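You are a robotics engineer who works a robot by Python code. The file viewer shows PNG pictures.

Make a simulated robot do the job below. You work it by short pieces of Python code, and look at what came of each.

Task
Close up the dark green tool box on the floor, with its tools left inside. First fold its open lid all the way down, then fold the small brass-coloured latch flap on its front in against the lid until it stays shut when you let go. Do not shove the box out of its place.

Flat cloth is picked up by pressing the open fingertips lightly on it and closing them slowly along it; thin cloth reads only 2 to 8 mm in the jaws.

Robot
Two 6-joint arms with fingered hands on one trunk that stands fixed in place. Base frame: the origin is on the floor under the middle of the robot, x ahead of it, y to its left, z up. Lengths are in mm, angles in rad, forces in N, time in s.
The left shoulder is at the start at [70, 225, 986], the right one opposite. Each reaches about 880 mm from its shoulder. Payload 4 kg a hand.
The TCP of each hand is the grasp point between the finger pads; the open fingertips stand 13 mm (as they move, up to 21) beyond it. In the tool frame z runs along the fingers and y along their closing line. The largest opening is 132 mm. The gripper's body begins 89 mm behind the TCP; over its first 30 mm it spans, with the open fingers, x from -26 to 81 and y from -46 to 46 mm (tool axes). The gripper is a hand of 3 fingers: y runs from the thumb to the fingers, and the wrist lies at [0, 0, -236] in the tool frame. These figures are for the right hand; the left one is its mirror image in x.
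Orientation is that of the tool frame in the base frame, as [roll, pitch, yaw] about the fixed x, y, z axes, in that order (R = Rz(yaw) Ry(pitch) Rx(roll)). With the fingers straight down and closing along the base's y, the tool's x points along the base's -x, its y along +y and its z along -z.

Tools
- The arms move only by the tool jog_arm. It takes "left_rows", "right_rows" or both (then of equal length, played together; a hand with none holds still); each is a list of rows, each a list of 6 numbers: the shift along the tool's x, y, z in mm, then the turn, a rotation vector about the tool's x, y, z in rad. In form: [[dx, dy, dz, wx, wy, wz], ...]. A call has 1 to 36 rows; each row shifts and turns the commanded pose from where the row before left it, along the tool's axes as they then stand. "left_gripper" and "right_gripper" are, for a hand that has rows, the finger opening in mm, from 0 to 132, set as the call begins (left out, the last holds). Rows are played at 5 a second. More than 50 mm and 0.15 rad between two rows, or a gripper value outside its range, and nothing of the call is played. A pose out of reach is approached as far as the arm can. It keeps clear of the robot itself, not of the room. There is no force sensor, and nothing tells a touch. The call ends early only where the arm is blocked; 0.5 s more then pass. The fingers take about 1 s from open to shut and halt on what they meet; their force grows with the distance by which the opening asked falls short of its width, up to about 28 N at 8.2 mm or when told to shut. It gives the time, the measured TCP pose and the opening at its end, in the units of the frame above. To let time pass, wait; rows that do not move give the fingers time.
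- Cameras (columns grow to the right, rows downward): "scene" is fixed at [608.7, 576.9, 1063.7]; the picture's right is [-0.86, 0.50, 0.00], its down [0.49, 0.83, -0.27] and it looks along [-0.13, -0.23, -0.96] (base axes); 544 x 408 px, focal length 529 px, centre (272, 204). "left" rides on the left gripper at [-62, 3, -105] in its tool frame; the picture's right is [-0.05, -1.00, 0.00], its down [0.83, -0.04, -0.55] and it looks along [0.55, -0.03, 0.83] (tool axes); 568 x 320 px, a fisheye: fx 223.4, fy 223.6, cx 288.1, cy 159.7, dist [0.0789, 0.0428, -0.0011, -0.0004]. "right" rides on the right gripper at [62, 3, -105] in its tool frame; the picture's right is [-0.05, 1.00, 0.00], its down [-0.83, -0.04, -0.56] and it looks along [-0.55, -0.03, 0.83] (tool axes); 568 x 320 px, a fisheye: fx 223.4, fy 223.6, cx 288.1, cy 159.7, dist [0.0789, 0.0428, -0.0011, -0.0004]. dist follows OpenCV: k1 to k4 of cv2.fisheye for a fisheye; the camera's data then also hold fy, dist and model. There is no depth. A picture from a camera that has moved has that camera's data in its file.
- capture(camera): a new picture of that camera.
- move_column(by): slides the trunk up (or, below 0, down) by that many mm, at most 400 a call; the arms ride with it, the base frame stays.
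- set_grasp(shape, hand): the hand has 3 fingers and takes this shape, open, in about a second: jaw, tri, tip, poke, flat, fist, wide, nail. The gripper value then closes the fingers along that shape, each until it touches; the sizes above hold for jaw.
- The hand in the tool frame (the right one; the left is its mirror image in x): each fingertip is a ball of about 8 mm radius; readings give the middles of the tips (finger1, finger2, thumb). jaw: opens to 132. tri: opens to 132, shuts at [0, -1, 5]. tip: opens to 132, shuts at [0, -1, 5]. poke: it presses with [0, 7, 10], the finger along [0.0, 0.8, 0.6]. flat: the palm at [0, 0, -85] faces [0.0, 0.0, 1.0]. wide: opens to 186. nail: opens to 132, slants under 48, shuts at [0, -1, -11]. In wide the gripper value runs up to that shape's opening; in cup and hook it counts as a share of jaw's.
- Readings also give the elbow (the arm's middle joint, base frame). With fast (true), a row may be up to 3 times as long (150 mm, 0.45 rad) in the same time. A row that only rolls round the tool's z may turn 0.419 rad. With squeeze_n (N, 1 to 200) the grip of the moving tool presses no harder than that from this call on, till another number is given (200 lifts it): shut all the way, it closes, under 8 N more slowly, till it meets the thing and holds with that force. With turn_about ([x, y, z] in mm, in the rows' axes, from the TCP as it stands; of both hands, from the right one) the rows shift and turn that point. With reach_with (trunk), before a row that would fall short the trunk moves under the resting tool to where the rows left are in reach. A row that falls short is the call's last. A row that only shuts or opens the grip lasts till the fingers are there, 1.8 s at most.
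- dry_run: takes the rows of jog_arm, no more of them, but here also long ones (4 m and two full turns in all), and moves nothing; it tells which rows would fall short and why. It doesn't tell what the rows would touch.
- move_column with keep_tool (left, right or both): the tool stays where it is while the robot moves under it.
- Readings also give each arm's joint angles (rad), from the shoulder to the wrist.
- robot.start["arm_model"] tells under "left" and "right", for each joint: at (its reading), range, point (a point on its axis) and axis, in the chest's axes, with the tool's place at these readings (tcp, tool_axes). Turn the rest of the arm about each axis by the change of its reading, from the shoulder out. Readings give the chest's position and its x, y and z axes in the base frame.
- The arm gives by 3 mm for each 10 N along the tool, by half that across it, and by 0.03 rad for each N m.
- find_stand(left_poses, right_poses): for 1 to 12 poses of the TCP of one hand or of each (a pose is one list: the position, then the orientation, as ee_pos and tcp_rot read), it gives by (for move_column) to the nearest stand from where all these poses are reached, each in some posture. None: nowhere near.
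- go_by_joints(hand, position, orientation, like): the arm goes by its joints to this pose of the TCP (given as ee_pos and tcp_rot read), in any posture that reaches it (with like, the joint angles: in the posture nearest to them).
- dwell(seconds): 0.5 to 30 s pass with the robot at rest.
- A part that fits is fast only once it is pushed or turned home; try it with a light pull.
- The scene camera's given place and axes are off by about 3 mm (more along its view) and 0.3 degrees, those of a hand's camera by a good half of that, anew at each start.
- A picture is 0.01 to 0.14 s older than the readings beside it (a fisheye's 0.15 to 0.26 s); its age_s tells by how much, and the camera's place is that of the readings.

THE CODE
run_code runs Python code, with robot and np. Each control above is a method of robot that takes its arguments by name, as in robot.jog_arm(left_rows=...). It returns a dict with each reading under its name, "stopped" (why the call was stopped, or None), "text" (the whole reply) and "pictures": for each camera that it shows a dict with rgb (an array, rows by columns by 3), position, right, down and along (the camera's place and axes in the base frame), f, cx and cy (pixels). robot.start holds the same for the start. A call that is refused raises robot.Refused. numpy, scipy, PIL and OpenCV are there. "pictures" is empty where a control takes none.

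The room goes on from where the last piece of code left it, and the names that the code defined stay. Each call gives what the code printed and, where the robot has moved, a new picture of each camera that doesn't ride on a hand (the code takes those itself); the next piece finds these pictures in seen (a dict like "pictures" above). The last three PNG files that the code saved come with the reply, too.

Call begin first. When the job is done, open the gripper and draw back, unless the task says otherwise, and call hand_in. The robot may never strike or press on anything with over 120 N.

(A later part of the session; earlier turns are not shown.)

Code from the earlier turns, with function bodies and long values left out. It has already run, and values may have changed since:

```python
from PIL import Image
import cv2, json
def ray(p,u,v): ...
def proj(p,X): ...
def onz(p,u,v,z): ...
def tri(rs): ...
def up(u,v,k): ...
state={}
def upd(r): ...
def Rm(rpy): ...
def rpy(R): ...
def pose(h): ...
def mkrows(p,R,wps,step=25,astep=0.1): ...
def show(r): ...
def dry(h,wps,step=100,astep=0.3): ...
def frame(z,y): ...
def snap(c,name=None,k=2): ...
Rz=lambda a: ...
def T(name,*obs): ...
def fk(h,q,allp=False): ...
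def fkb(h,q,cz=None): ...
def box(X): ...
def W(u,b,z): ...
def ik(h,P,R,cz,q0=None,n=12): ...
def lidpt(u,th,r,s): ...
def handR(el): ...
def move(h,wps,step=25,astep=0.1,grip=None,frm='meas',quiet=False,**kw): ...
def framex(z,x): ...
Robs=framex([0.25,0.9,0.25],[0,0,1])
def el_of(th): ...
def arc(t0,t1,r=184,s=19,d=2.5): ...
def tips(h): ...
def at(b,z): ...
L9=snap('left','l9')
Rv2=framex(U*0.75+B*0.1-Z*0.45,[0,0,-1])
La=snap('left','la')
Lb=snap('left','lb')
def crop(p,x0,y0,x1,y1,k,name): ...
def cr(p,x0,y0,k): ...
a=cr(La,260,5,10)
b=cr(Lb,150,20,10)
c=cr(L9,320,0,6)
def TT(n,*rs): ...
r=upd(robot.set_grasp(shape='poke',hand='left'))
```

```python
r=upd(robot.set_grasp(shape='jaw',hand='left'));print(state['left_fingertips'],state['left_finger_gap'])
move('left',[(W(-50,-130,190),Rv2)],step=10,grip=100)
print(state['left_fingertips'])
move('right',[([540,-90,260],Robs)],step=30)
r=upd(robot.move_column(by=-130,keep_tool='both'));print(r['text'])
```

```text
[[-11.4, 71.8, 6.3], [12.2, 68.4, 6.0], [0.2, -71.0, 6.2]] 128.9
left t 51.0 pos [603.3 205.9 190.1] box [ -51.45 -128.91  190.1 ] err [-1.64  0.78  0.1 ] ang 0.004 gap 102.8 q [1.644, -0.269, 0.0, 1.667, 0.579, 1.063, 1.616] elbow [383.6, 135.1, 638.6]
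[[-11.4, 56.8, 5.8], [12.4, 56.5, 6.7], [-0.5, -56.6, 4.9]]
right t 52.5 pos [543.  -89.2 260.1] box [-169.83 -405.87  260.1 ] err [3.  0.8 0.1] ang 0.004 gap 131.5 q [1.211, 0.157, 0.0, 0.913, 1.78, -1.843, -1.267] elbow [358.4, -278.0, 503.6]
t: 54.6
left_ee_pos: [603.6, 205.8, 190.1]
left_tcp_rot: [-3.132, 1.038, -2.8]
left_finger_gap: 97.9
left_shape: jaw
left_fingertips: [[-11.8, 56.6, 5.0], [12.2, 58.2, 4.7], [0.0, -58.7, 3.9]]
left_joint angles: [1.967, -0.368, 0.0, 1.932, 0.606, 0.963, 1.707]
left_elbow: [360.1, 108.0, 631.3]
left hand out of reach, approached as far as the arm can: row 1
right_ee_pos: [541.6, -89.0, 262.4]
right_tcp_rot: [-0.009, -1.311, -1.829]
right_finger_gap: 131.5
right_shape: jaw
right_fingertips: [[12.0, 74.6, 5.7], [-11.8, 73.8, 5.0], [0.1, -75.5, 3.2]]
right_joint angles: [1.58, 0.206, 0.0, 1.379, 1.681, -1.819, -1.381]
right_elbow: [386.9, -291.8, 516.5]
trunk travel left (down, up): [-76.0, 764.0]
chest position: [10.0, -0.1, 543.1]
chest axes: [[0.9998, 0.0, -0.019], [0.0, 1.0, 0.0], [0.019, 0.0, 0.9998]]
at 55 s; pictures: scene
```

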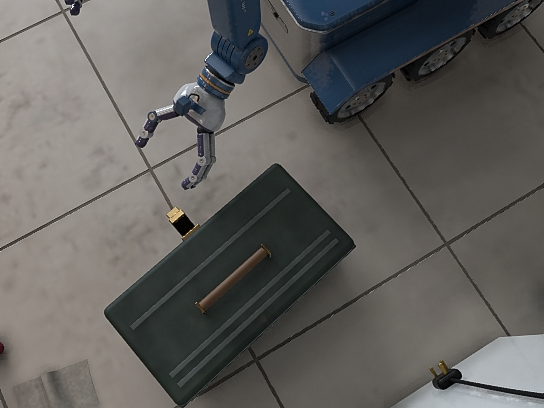

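```python
TH=np.array([0,-58.5,4.])
def thumb(u,b,z,Rr): return (W(u,b,z)-Rr@TH,Rr)
for yaw in(-0.3,-0.45,-0.6):
    for el in (35,42):
        Rr=Rz(yaw)@handR(el)
        out=[]
        for P in((0,-95,105),(0,-57,110),(0,-26,137)):
            q,e=ik('left',thumb(*P,Rr)[0],Rr,543,np.array([1.46,-.17,0,.9,2.2,1.2,-.53]));out.append((q.round(2).tolist(),round(float(e),3)))
        print(yaw,el,out)
Rp=Rz(-0.5)@handR(38)
dry('left',[(W(-30,-100,230),Rv2),(W(-5,-70,230),Rp),thumb(0,-100,108,Rp),thumb(0,-57,110,Rp),thumb(0,-26,137,Rp)],astep=.2)
```

```text
-0.3 35 [([1.37, -0.22, 0.0, 0.42, 2.1, 1.34, -0.98], 0.0), ([1.5, -0.17, 0.0, 0.69, 2.07, 1.22, -0.88], 0.0), ([1.64, -0.13, 0.0, 0.9, 2.04, 1.15, -0.83], 0.0)]
-0.3 42 [([1.49, -0.19, 0.0, 0.61, 2.21, 1.2, -0.97], 0.0), ([1.58, -0.14, 0.0, 0.79, 2.16, 1.1, -0.92], 0.0), ([1.7, -0.09, 0.0, 0.96, 2.12, 1.04, -0.9], 0.0)]
-0.45 35 [([1.53, -0.24, 0.0, 0.77, 2.01, 1.14, -0.86], 0.0), ([1.6, -0.18, 0.0, 0.92, 1.95, 1.07, -0.8], 0.0), ([1.72, -0.13, 0.0, 1.08, 1.9, 1.01, -0.77], 0.0)]
-0.45 42 [([1.59, -0.2, 0.0, 0.83, 2.1, 1.03, -0.92], 0.0), ([1.65, -0.14, 0.0, 0.96, 2.04, 0.96, -0.88], 0.0), ([1.76, -0.09, 0.0, 1.11, 1.99, 0.91, -0.86], 0.0)]
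-0.6 35 [([1.61, -0.24, 0.0, 0.97, 1.87, 1.0, -0.78], 0.0), ([1.67, -0.18, 0.0, 1.09, 1.79, 0.94, -0.72], 0.0), ([1.77, -0.13, 0.0, 1.23, 1.72, 0.9, -0.68], 0.0)]
-0.6 42 [([1.66, -0.2, 0.0, 1.0, 1.97, 0.89, -0.88], 0.0), ([1.71, -0.14, 0.0, 1.11, 1.88, 0.83, -0.82], 0.0), ([1.81, -0.08, 0.0, 1.23, 1.82, 0.8, -0.8], 0.0)]
every row is in reach
left fingertips at the last pose, as now bent (base frame): [[665.0, 382.0, 227.0], [643.0, 389.0, 228.0], [633.0, 317.0, 136.0]]
at 55 s; pictures: scene
```

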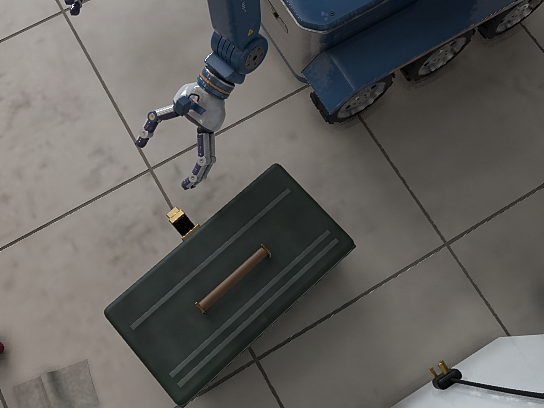

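```python
ok=move('left',[(W(-30,-100,235),Rv2),(W(-5,-75,235),Rp)],step=25,astep=0.1)
if ok: ok=move('left',[thumb(0,-104,150,Rp),thumb(0,-100,106,Rp)],step=12)
print(tips('left'))
Ld=snap('left','ld');R8=snap('right','r8')
```

```text
left t 58.2 pos [636.7 268.5 235. ] box [ -6.15 -74.3  235.  ] err [-1.27  0.46  0.  ] ang 0.006 gap 97.9 q [1.946, -0.314, 0.0, 1.297, 2.084, 0.967, -0.785] elbow [366.9, 124.2, 630.2]
left t 60.1 pos [659.3 276.1 154. ] box [ 17.51 -71.39 154.  ] err [ 1.77  0.12 -0.56] ang 0.002 gap 97.9 q [1.658, -0.248, 0.0, 0.986, 1.997, 1.021, -0.789] elbow [383.6, 146.6, 538.9]
[[  46.43  -42.92  195.49]
 [  25.7   -30.8   196.93]
 [   1.7  -100.49  105.38]]
at 60 s; pictures: scene, ld.png, r8.png
```

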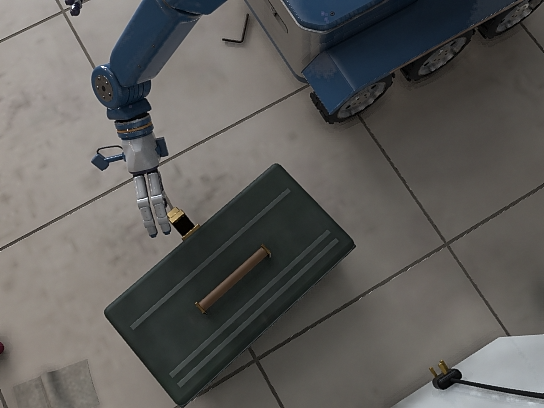

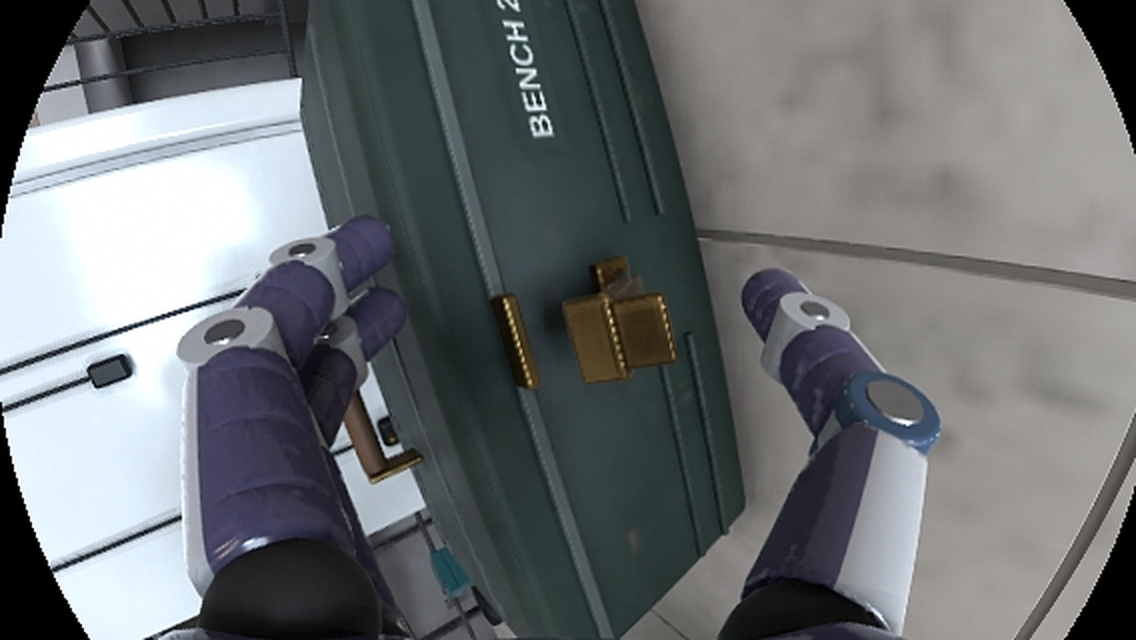

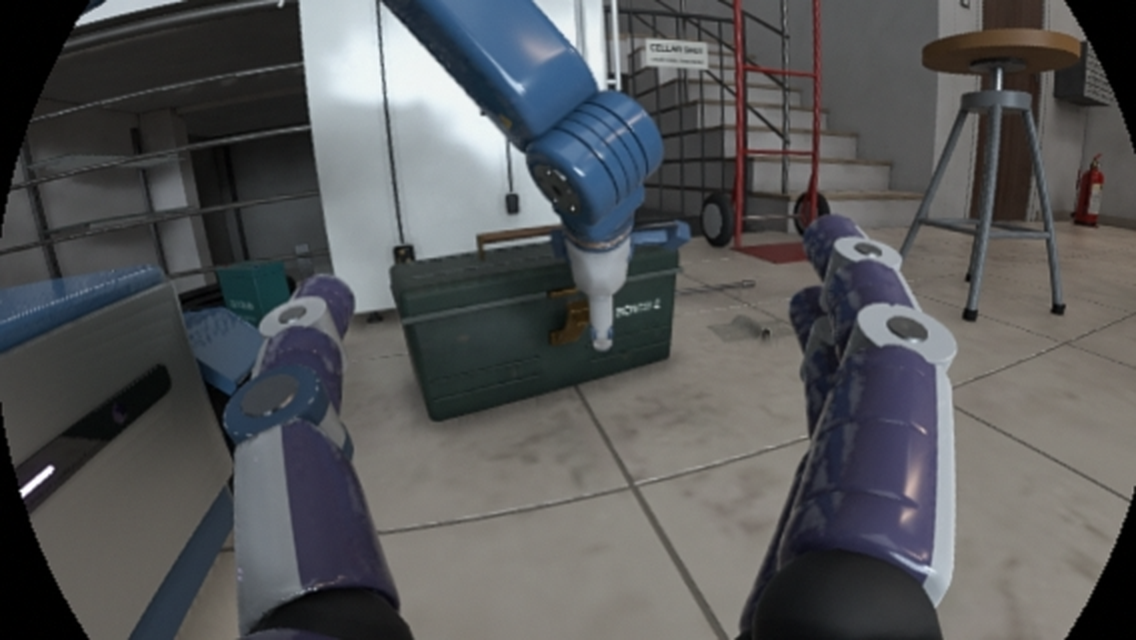

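```python
LP=np.array([[-14,-9,83],[14,-9,83],[-14,-48.6,141.7],[14,-48.6,141.7],[-15,-61,134],[15,-61,134],[-11,-74.5,123],[12,-74.5,123]])
KP=np.array([[-19,-13.5,146.4],[18.5,-13.5,146.4]])
def lrot(P,deg):
    t=np.radians(deg);P=np.array(P,float).copy();d=P[:,1:]-[-9,83]
    P[:,1]=-9+d[:,0]*np.cos(t)+d[:,1]*np.sin(t);P[:,2]=83-d[:,0]*np.sin(t)+d[:,1]*np.cos(t);return P
def over(p,name,degs=(0,),half=80,k=6):
    c=proj(p,W(0,-35,130));x0=int(max(0,c[0]-half));y0=int(max(0,c[1]-half))
    a=p['rgb'][y0:y0+2*half,x0:x0+2*half].astype(float);a=(255*(a/255)**0.7).astype(np.uint8)
    a=cv2.resize(a,None,fx=k,fy=k,interpolation=cv2.INTER_CUBIC)
    cols=[(255,0,0),(0,255,0),(255,0,255)]
    for d,col in zip(degs,cols):
        for P in lrot(LP,d):
            x=(proj(p,W(*P))-[x0,y0]+.5)*k;cv2.circle(a,(int(x[0]),int(x[1])),4,col,-1)
    for P in KP:
        x=(proj(p,W(*P))-[x0,y0]+.5)*k;cv2.circle(a,(int(x[0]),int(x[1])),4,(0,200,255),-1)
    Image.fromarray(a).save(name+'.png')
over(Ld,'o1',(0,37));over(R8,'o2',(0,37),half=40,k=10)
```

```text
at 60 s; pictures: o1.png, o2.png
```

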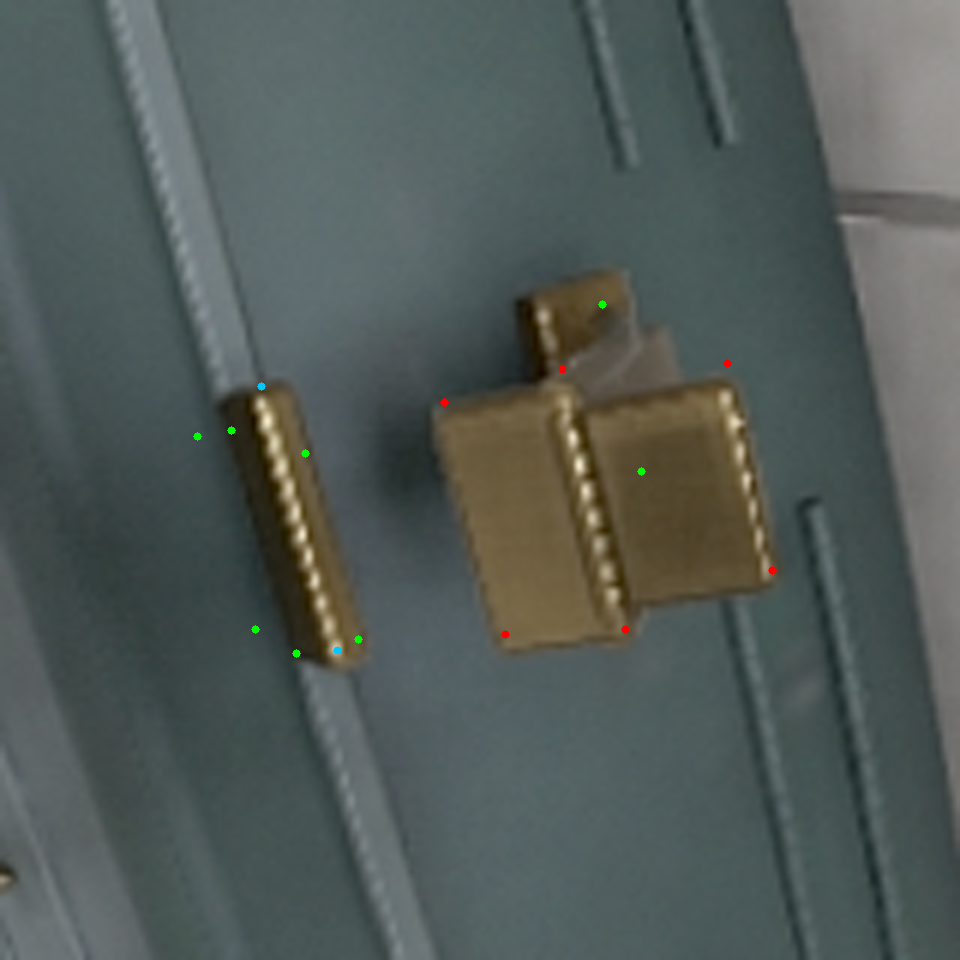

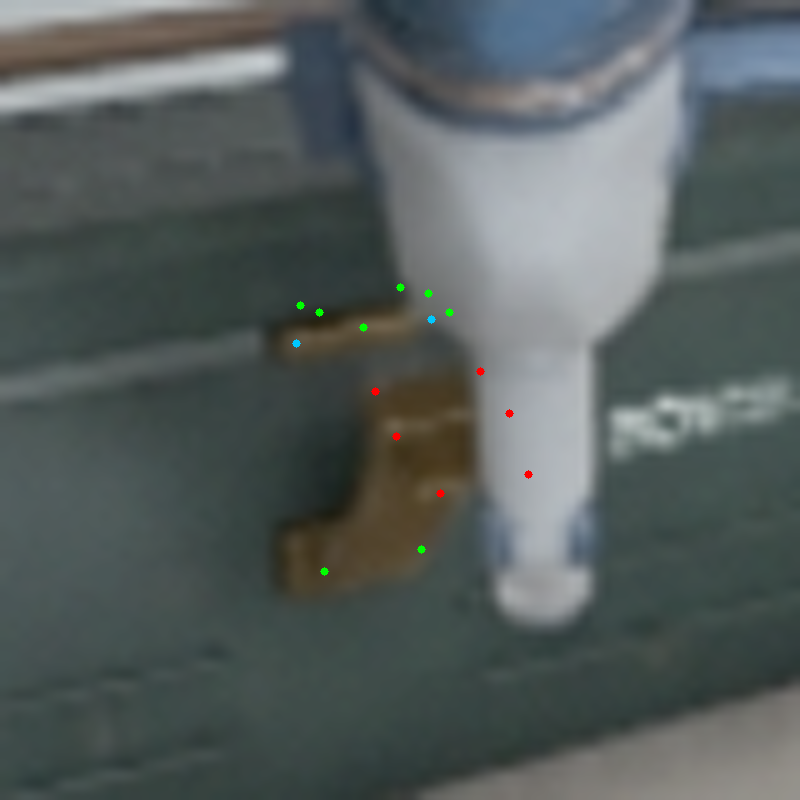

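```python
move('left',[thumb(-1,-80,105,Rp),thumb(-1,-62,106,Rp)],step=6)
move('left',[thumb(-1,-56,110,Rp),thumb(-1,-50,118,Rp),thumb(-1,-43,125,Rp),thumb(-1,-38,129,Rp)],step=3,frm='cmd')
print(tips('left'))
Le=snap('left','le');over(Le,'o1',(25,37))
```

```text
left t 62.0 pos [649.5 312.7 152.9] box [ 15.27 -33.57 152.9 ] err [ 0.59 -0.3  -1.66] ang 0.005 gap 98.0 q [1.707, -0.185, 0.0, 1.11, 1.909, 0.951, -0.719] elbow [390.7, 164.5, 555.9]
left t 65.1 pos [644.3 335.6 176.4] box [ 14.78 -10.09 176.4 ] err [ 0.21 -0.91 -1.16] ang 0.002 gap 99.3 q [1.794, -0.148, 0.0, 1.22, 1.871, 0.918, -0.703] elbow [389.8, 173.8, 580.0]
[[ 43.7   18.41 217.86]
 [ 22.99  30.55 219.28]
 [ -1.16 -39.45 127.49]]
at 65 s; pictures: scene, le.png, o1.png
```

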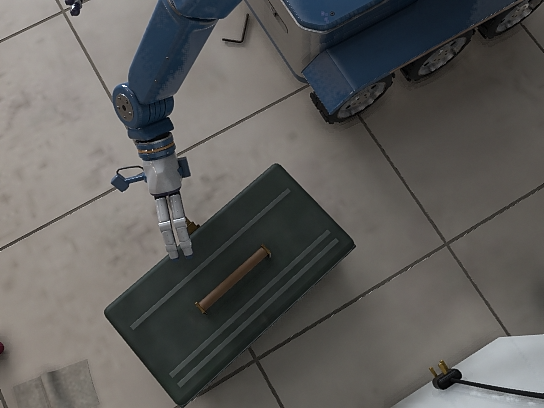

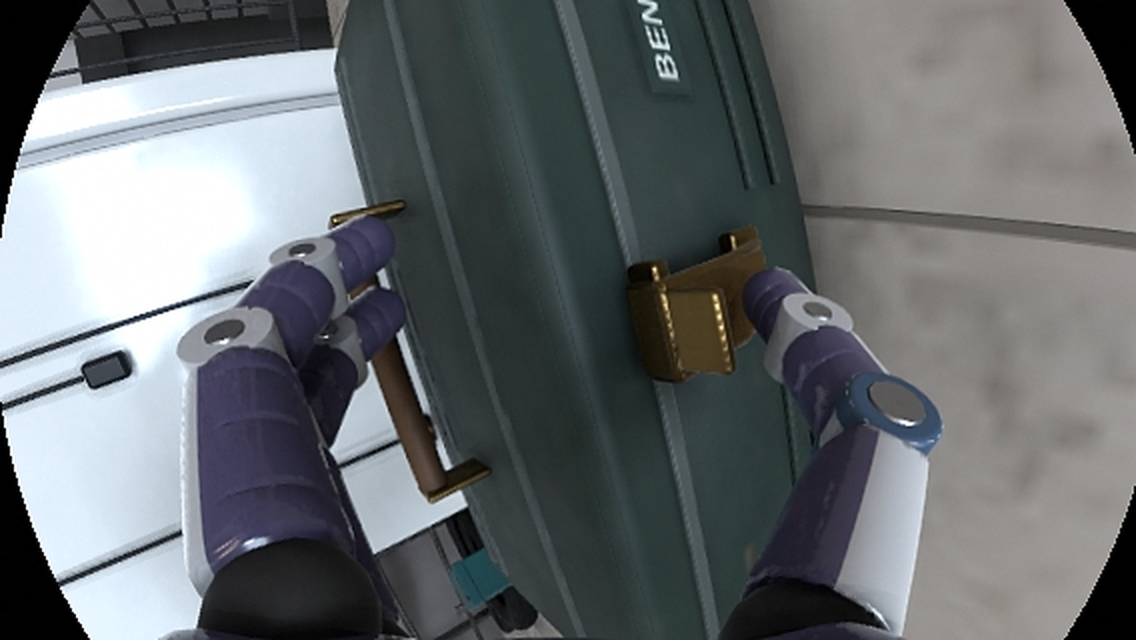

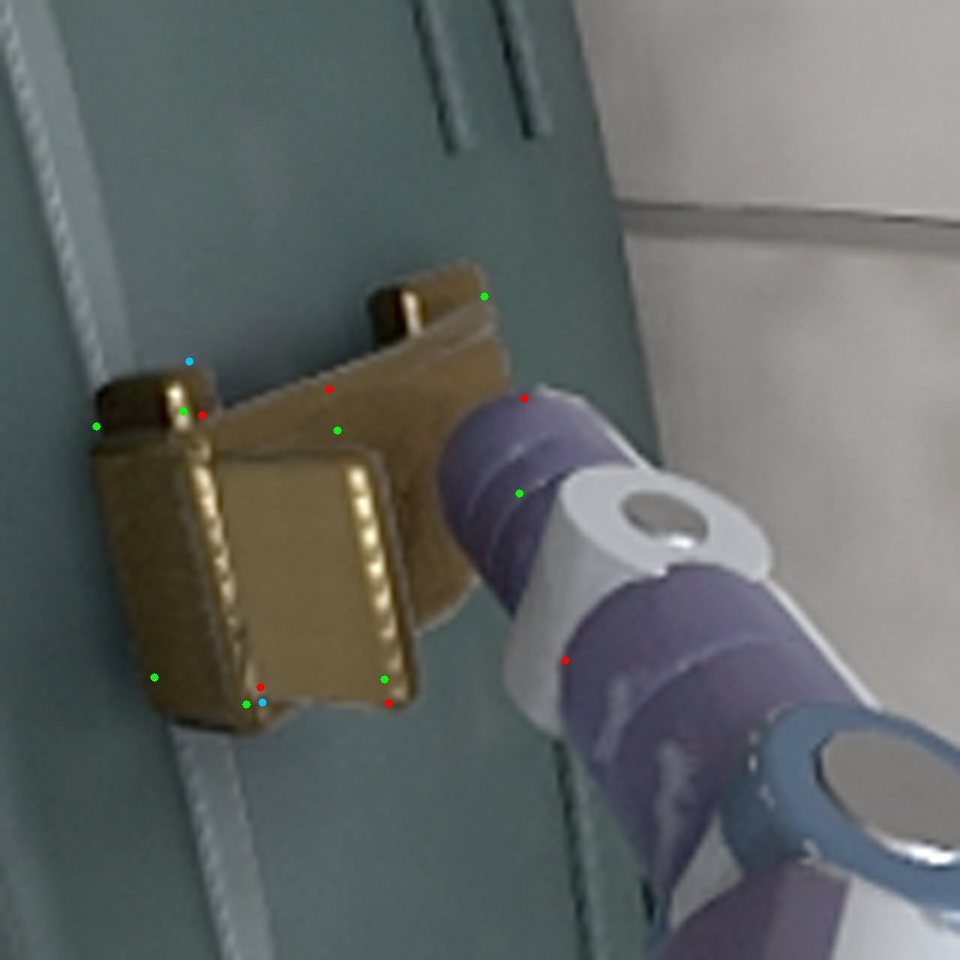

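```python
move('left',[thumb(-2,-32,134,Rp),thumb(-2,-27,135,Rp)],step=1.5,frm='cmd')
print(tips('left'))
Lf=snap('left','lf');over(Lf,'o1',(37,))
move('left',[thumb(-2,-45,128,Rp),thumb(-1,-80,125,Rp)],step=6,frm='cmd')
print(tips('left'))
Lg=snap('left','lg');over(Lg,'o2',(37,))
```

```text
left t 67.6 pos [642.2 345.  181.5] box [ 14.61  -0.46 181.5 ] err [ 1.3  -2.09 -2.06] ang 0.012 gap 100.1 q [1.82, -0.129, 0.0, 1.258, 1.848, 0.902, -0.686] elbow [384.1, 185.3, 594.7]
[[ 43.14  28.41 222.97]
 [ 22.35  40.46 224.2 ]
 [ -1.74 -31.8  130.17]]
left t 69.9 pos [652.6 294.5 172.6] box [ 14.65 -52.02 172.6 ] err [ 0.07 -0.87 -0.96] ang 0.004 gap 98.4 q [1.747, -0.223, 0.0, 1.115, 1.967, 0.974, -0.754] elbow [385.1, 156.0, 567.5]
[[ 43.48 -23.44 214.07]
 [ 22.74 -11.34 215.47]
 [ -1.39 -80.76 123.68]]
at 70 s; pictures: scene, o1.png, lg.png, o2.png
```

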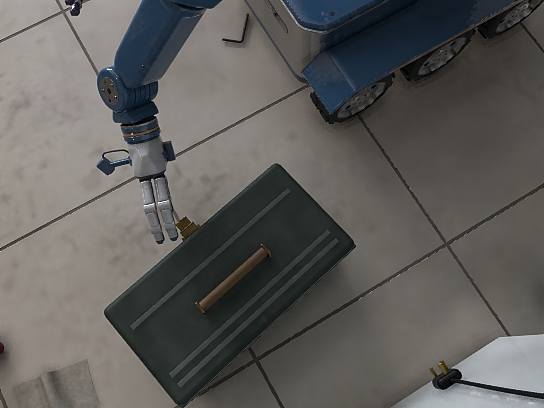

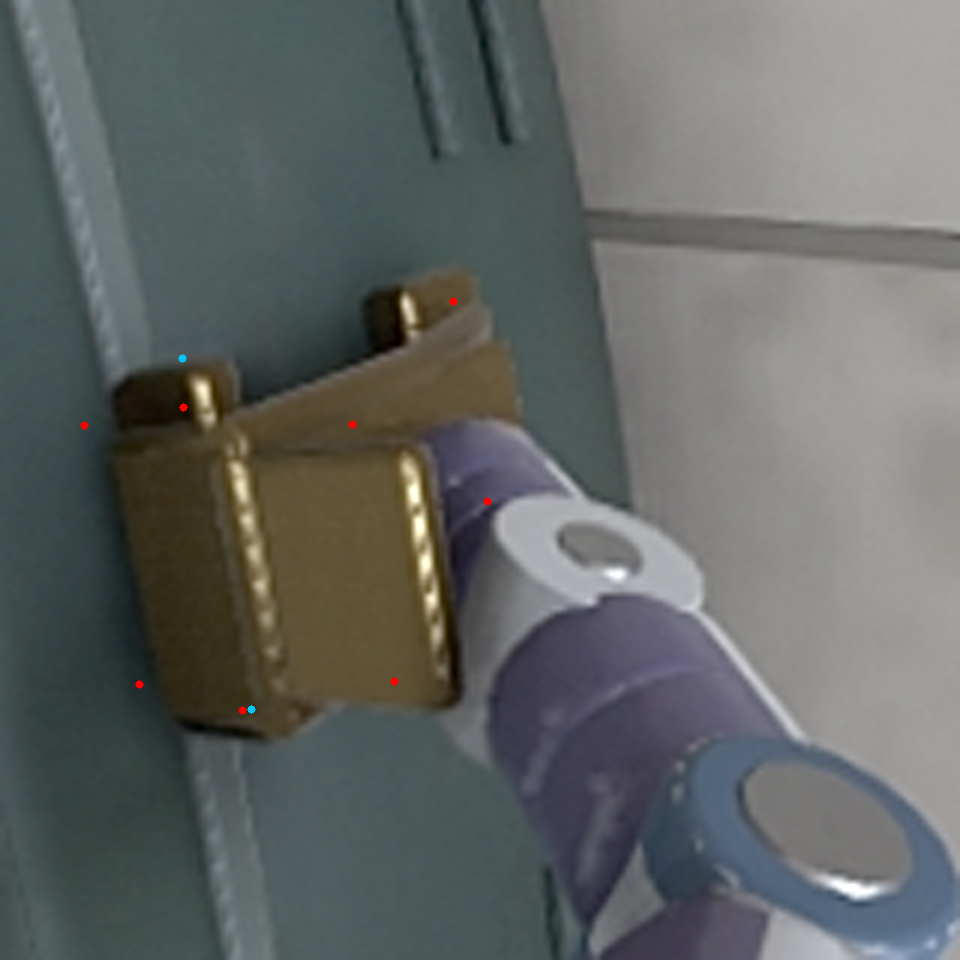

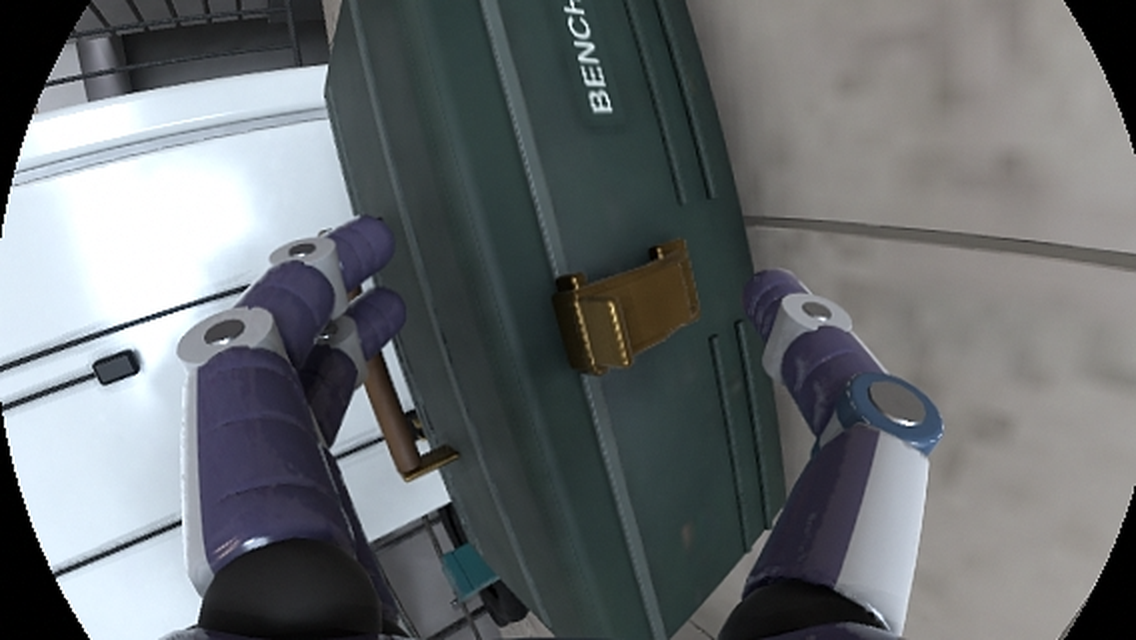

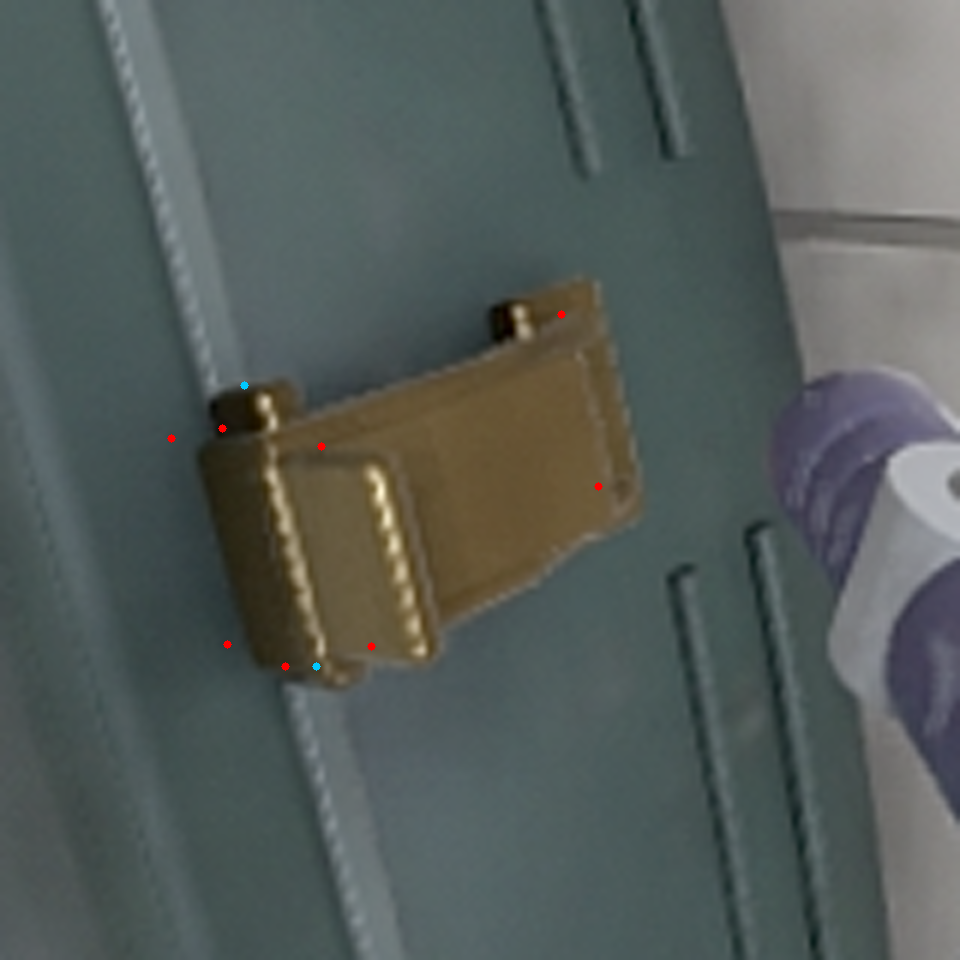

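```python
ok=move('left',[thumb(0,-100,135,Rp),(W(-5,-80,235),Rp),(W(-30,-100,235),Rv2)],step=25,astep=0.1)
if ok: ok=move('left',[(W(-70,-100,150),Rv2)],step=15)
Lh=snap('left','lh');over(Lh,'o1',(34,37,40),half=60,k=8)
R9=snap('right','r9')
```

```text
left t 73.9 pos [617.9 238.  235.9] box [ -30.7 -100.4  235.9] err [-0.6  -0.53  0.9 ] ang 0.008 gap 98.4 q [2.105, -0.246, 0.0, 2.009, 0.497, 0.918, 1.662] elbow [356.4, 148.7, 674.3]
left t 75.7 pos [579.1 230.7 148. ] box [-70.17 -99.75 148.  ] err [-0.22  0.21 -2.  ] ang 0.008 gap 98.4 q [1.834, -0.262, 0.0, 1.927, 0.527, 1.108, 1.698] elbow [381.2, 142.0, 594.6]
at 76 s; pictures: scene, lh.png, o1.png, r9.png
```

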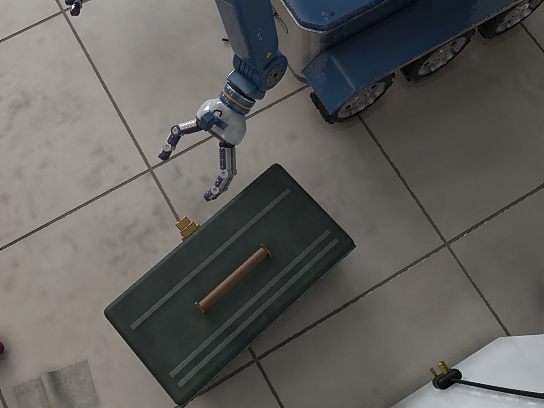

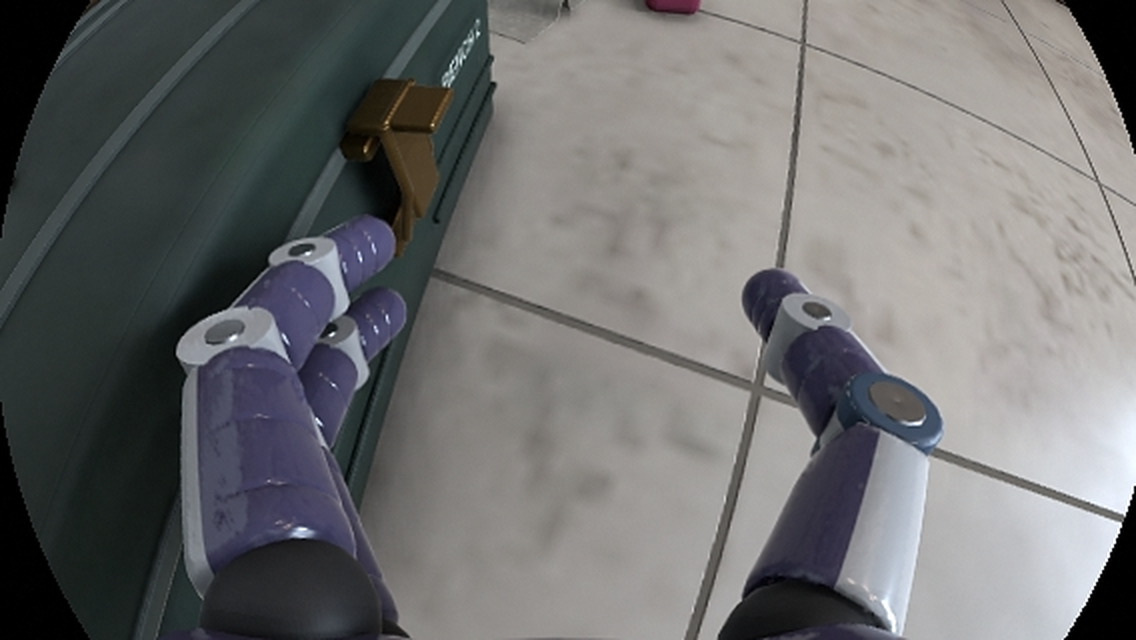

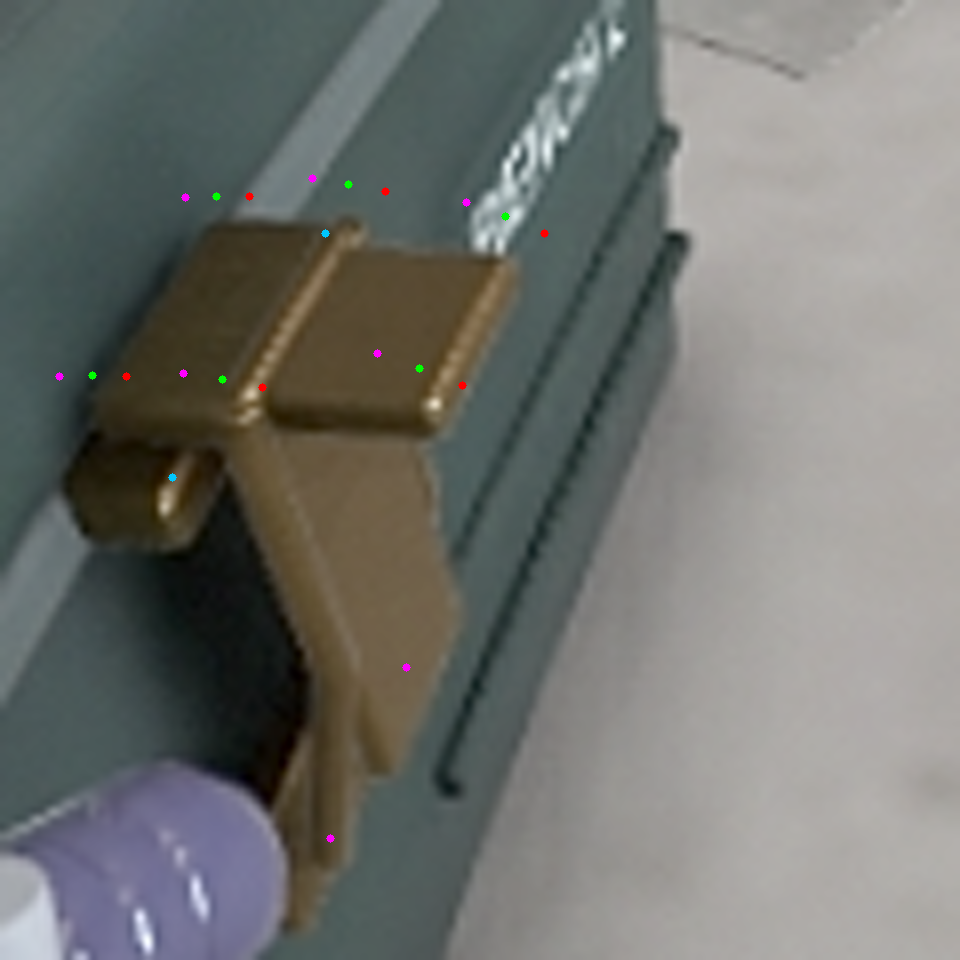

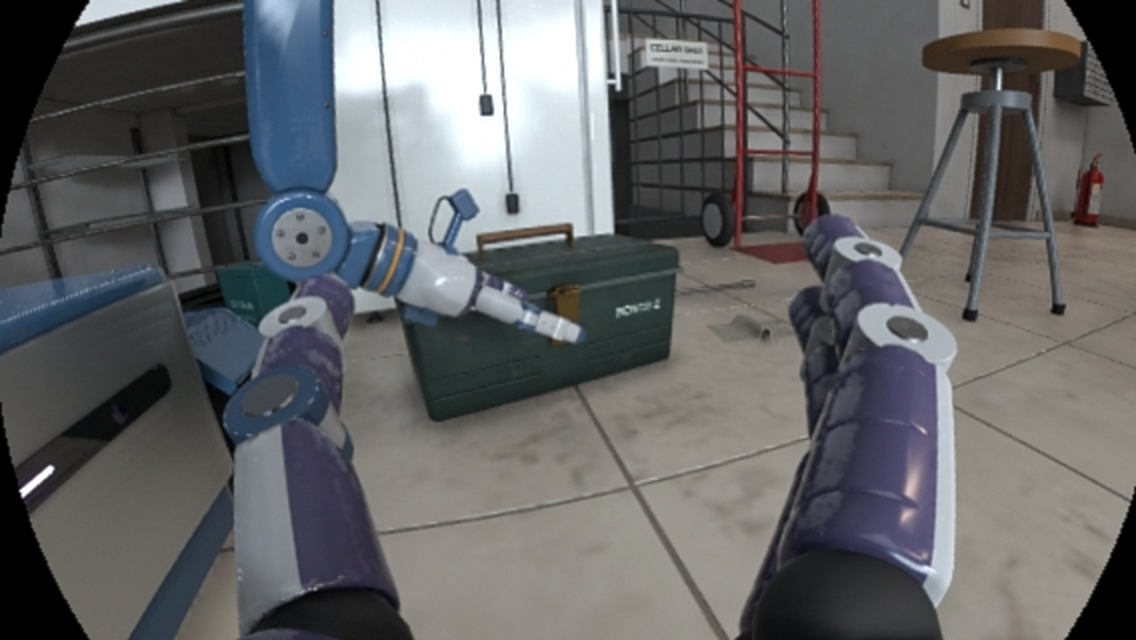

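```python
ok=move('left',[(W(-60,-112,170),Rv2),(W(-40,-105,260),Rv2)],step=20)
r=upd(robot.move_column(by=200));print(r['stopped'],state['left_ee_pos'],state['right_ee_pos'])
r=upd(robot.jog_arm(left_rows=[[0]*6],left_gripper=132))
r=upd(robot.dwell(seconds=3));print(state['left_finger_gap'],state['right_finger_gap'])
S9=robot.capture(camera='scene')['pictures']['scene']
Image.fromarray(S9['rgb']).resize((1632,1224),Image.LANCZOS).save('s9.png')
Li=snap('left','li');R10=snap('right','r10')
```

```text
left t 77.6 pos [611.3 233.8 261.3] box [ -38.01 -103.18  261.3 ] err [1.59 2.18 1.3 ] ang 0.004 gap 98.4 q [2.194, -0.298, 0.0, 2.065, 0.522, 0.867, 1.689] elbow [338.9, 130.4, 698.4]
None [613.3, 234.0, 460.0] [542.0, -89.7, 461.1]
131.2 131.5
at 84 s; pictures: scene, s9.png, li.png, r10.png
```

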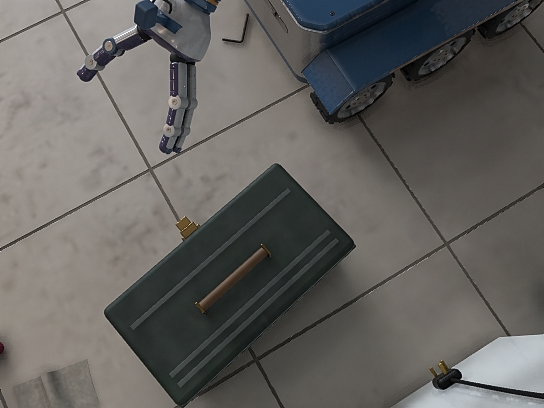

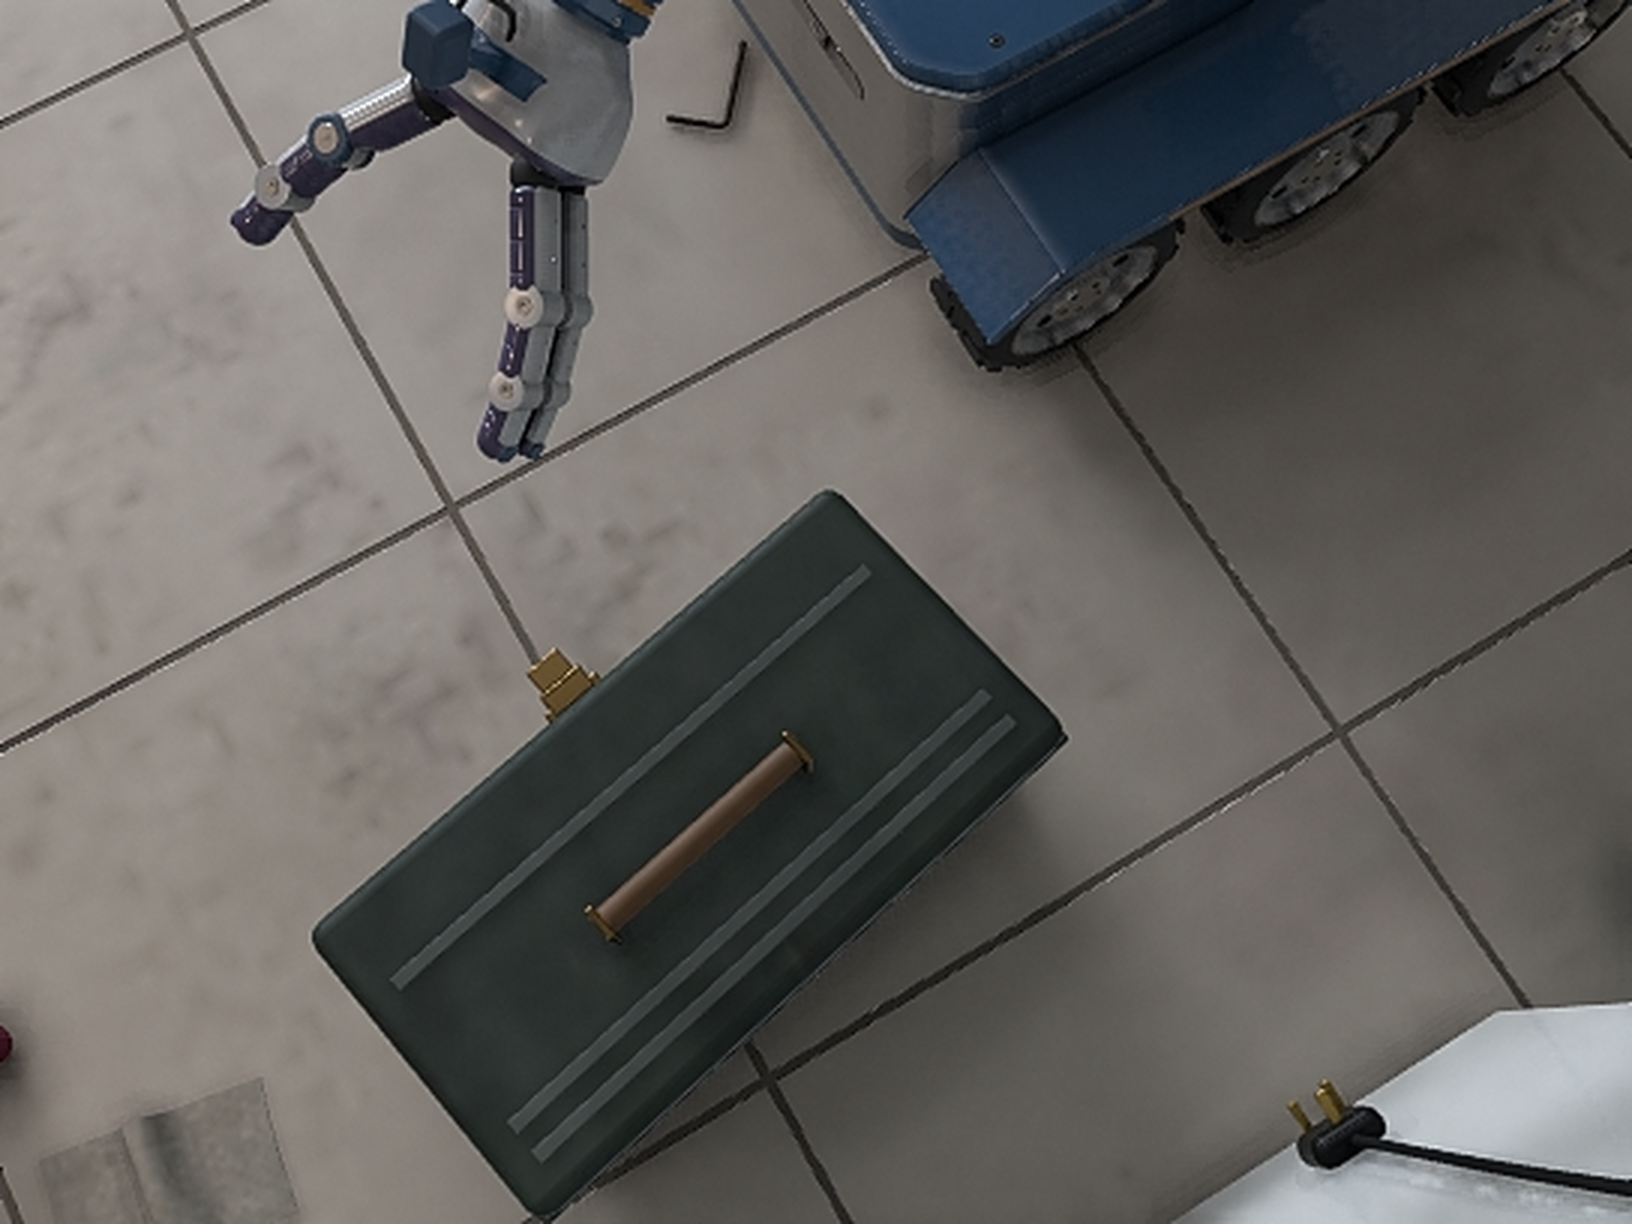

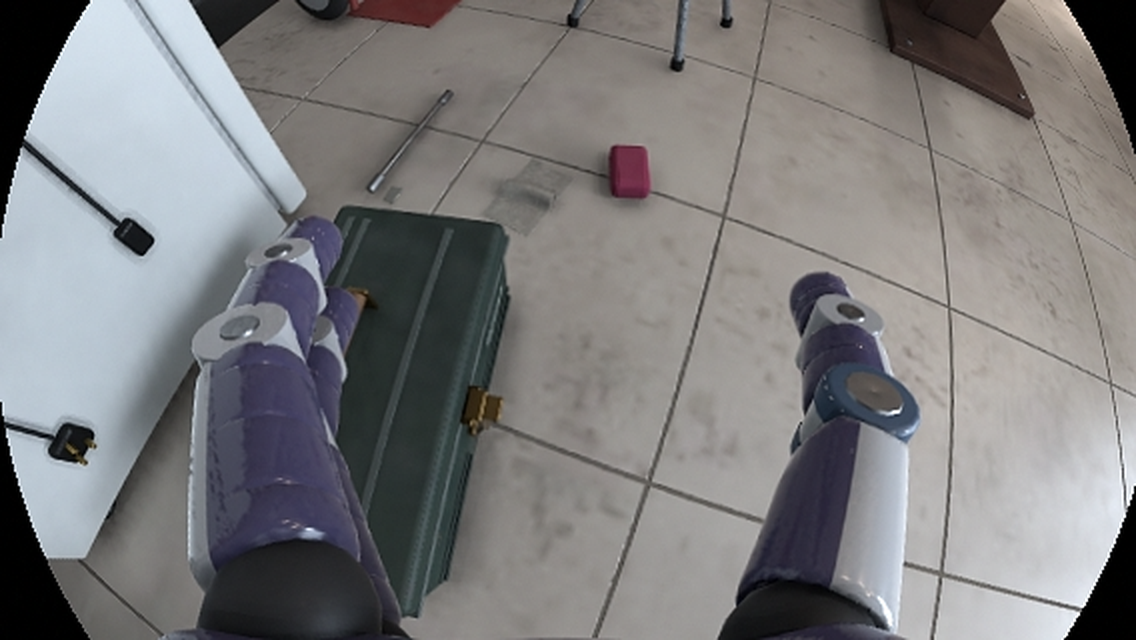

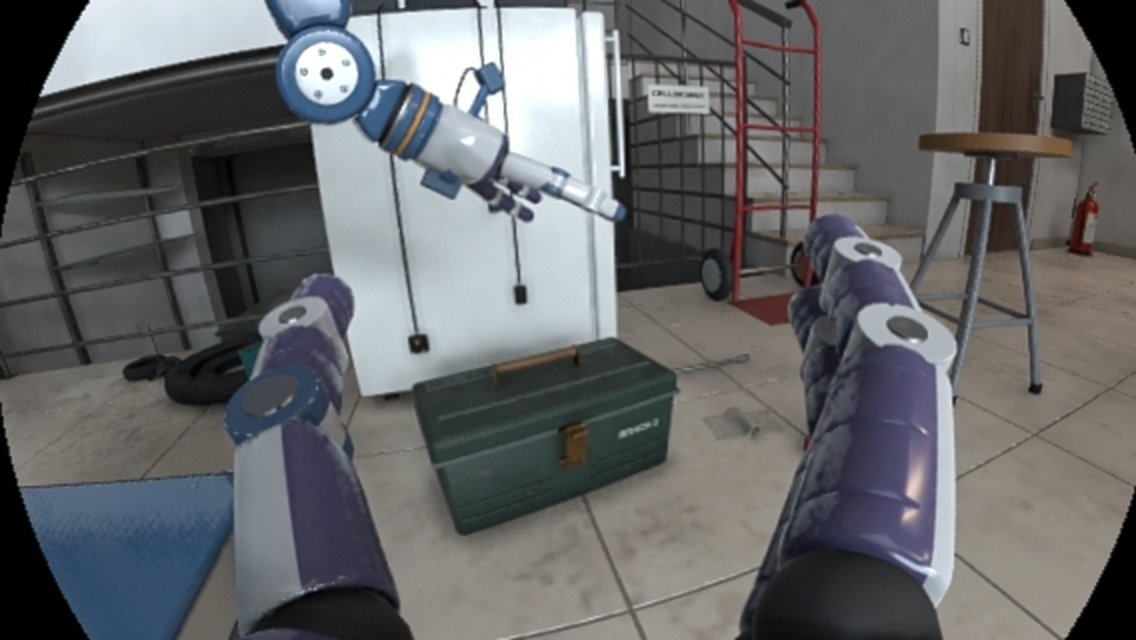

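Request:
hand_in()

```text
Handed in.
```

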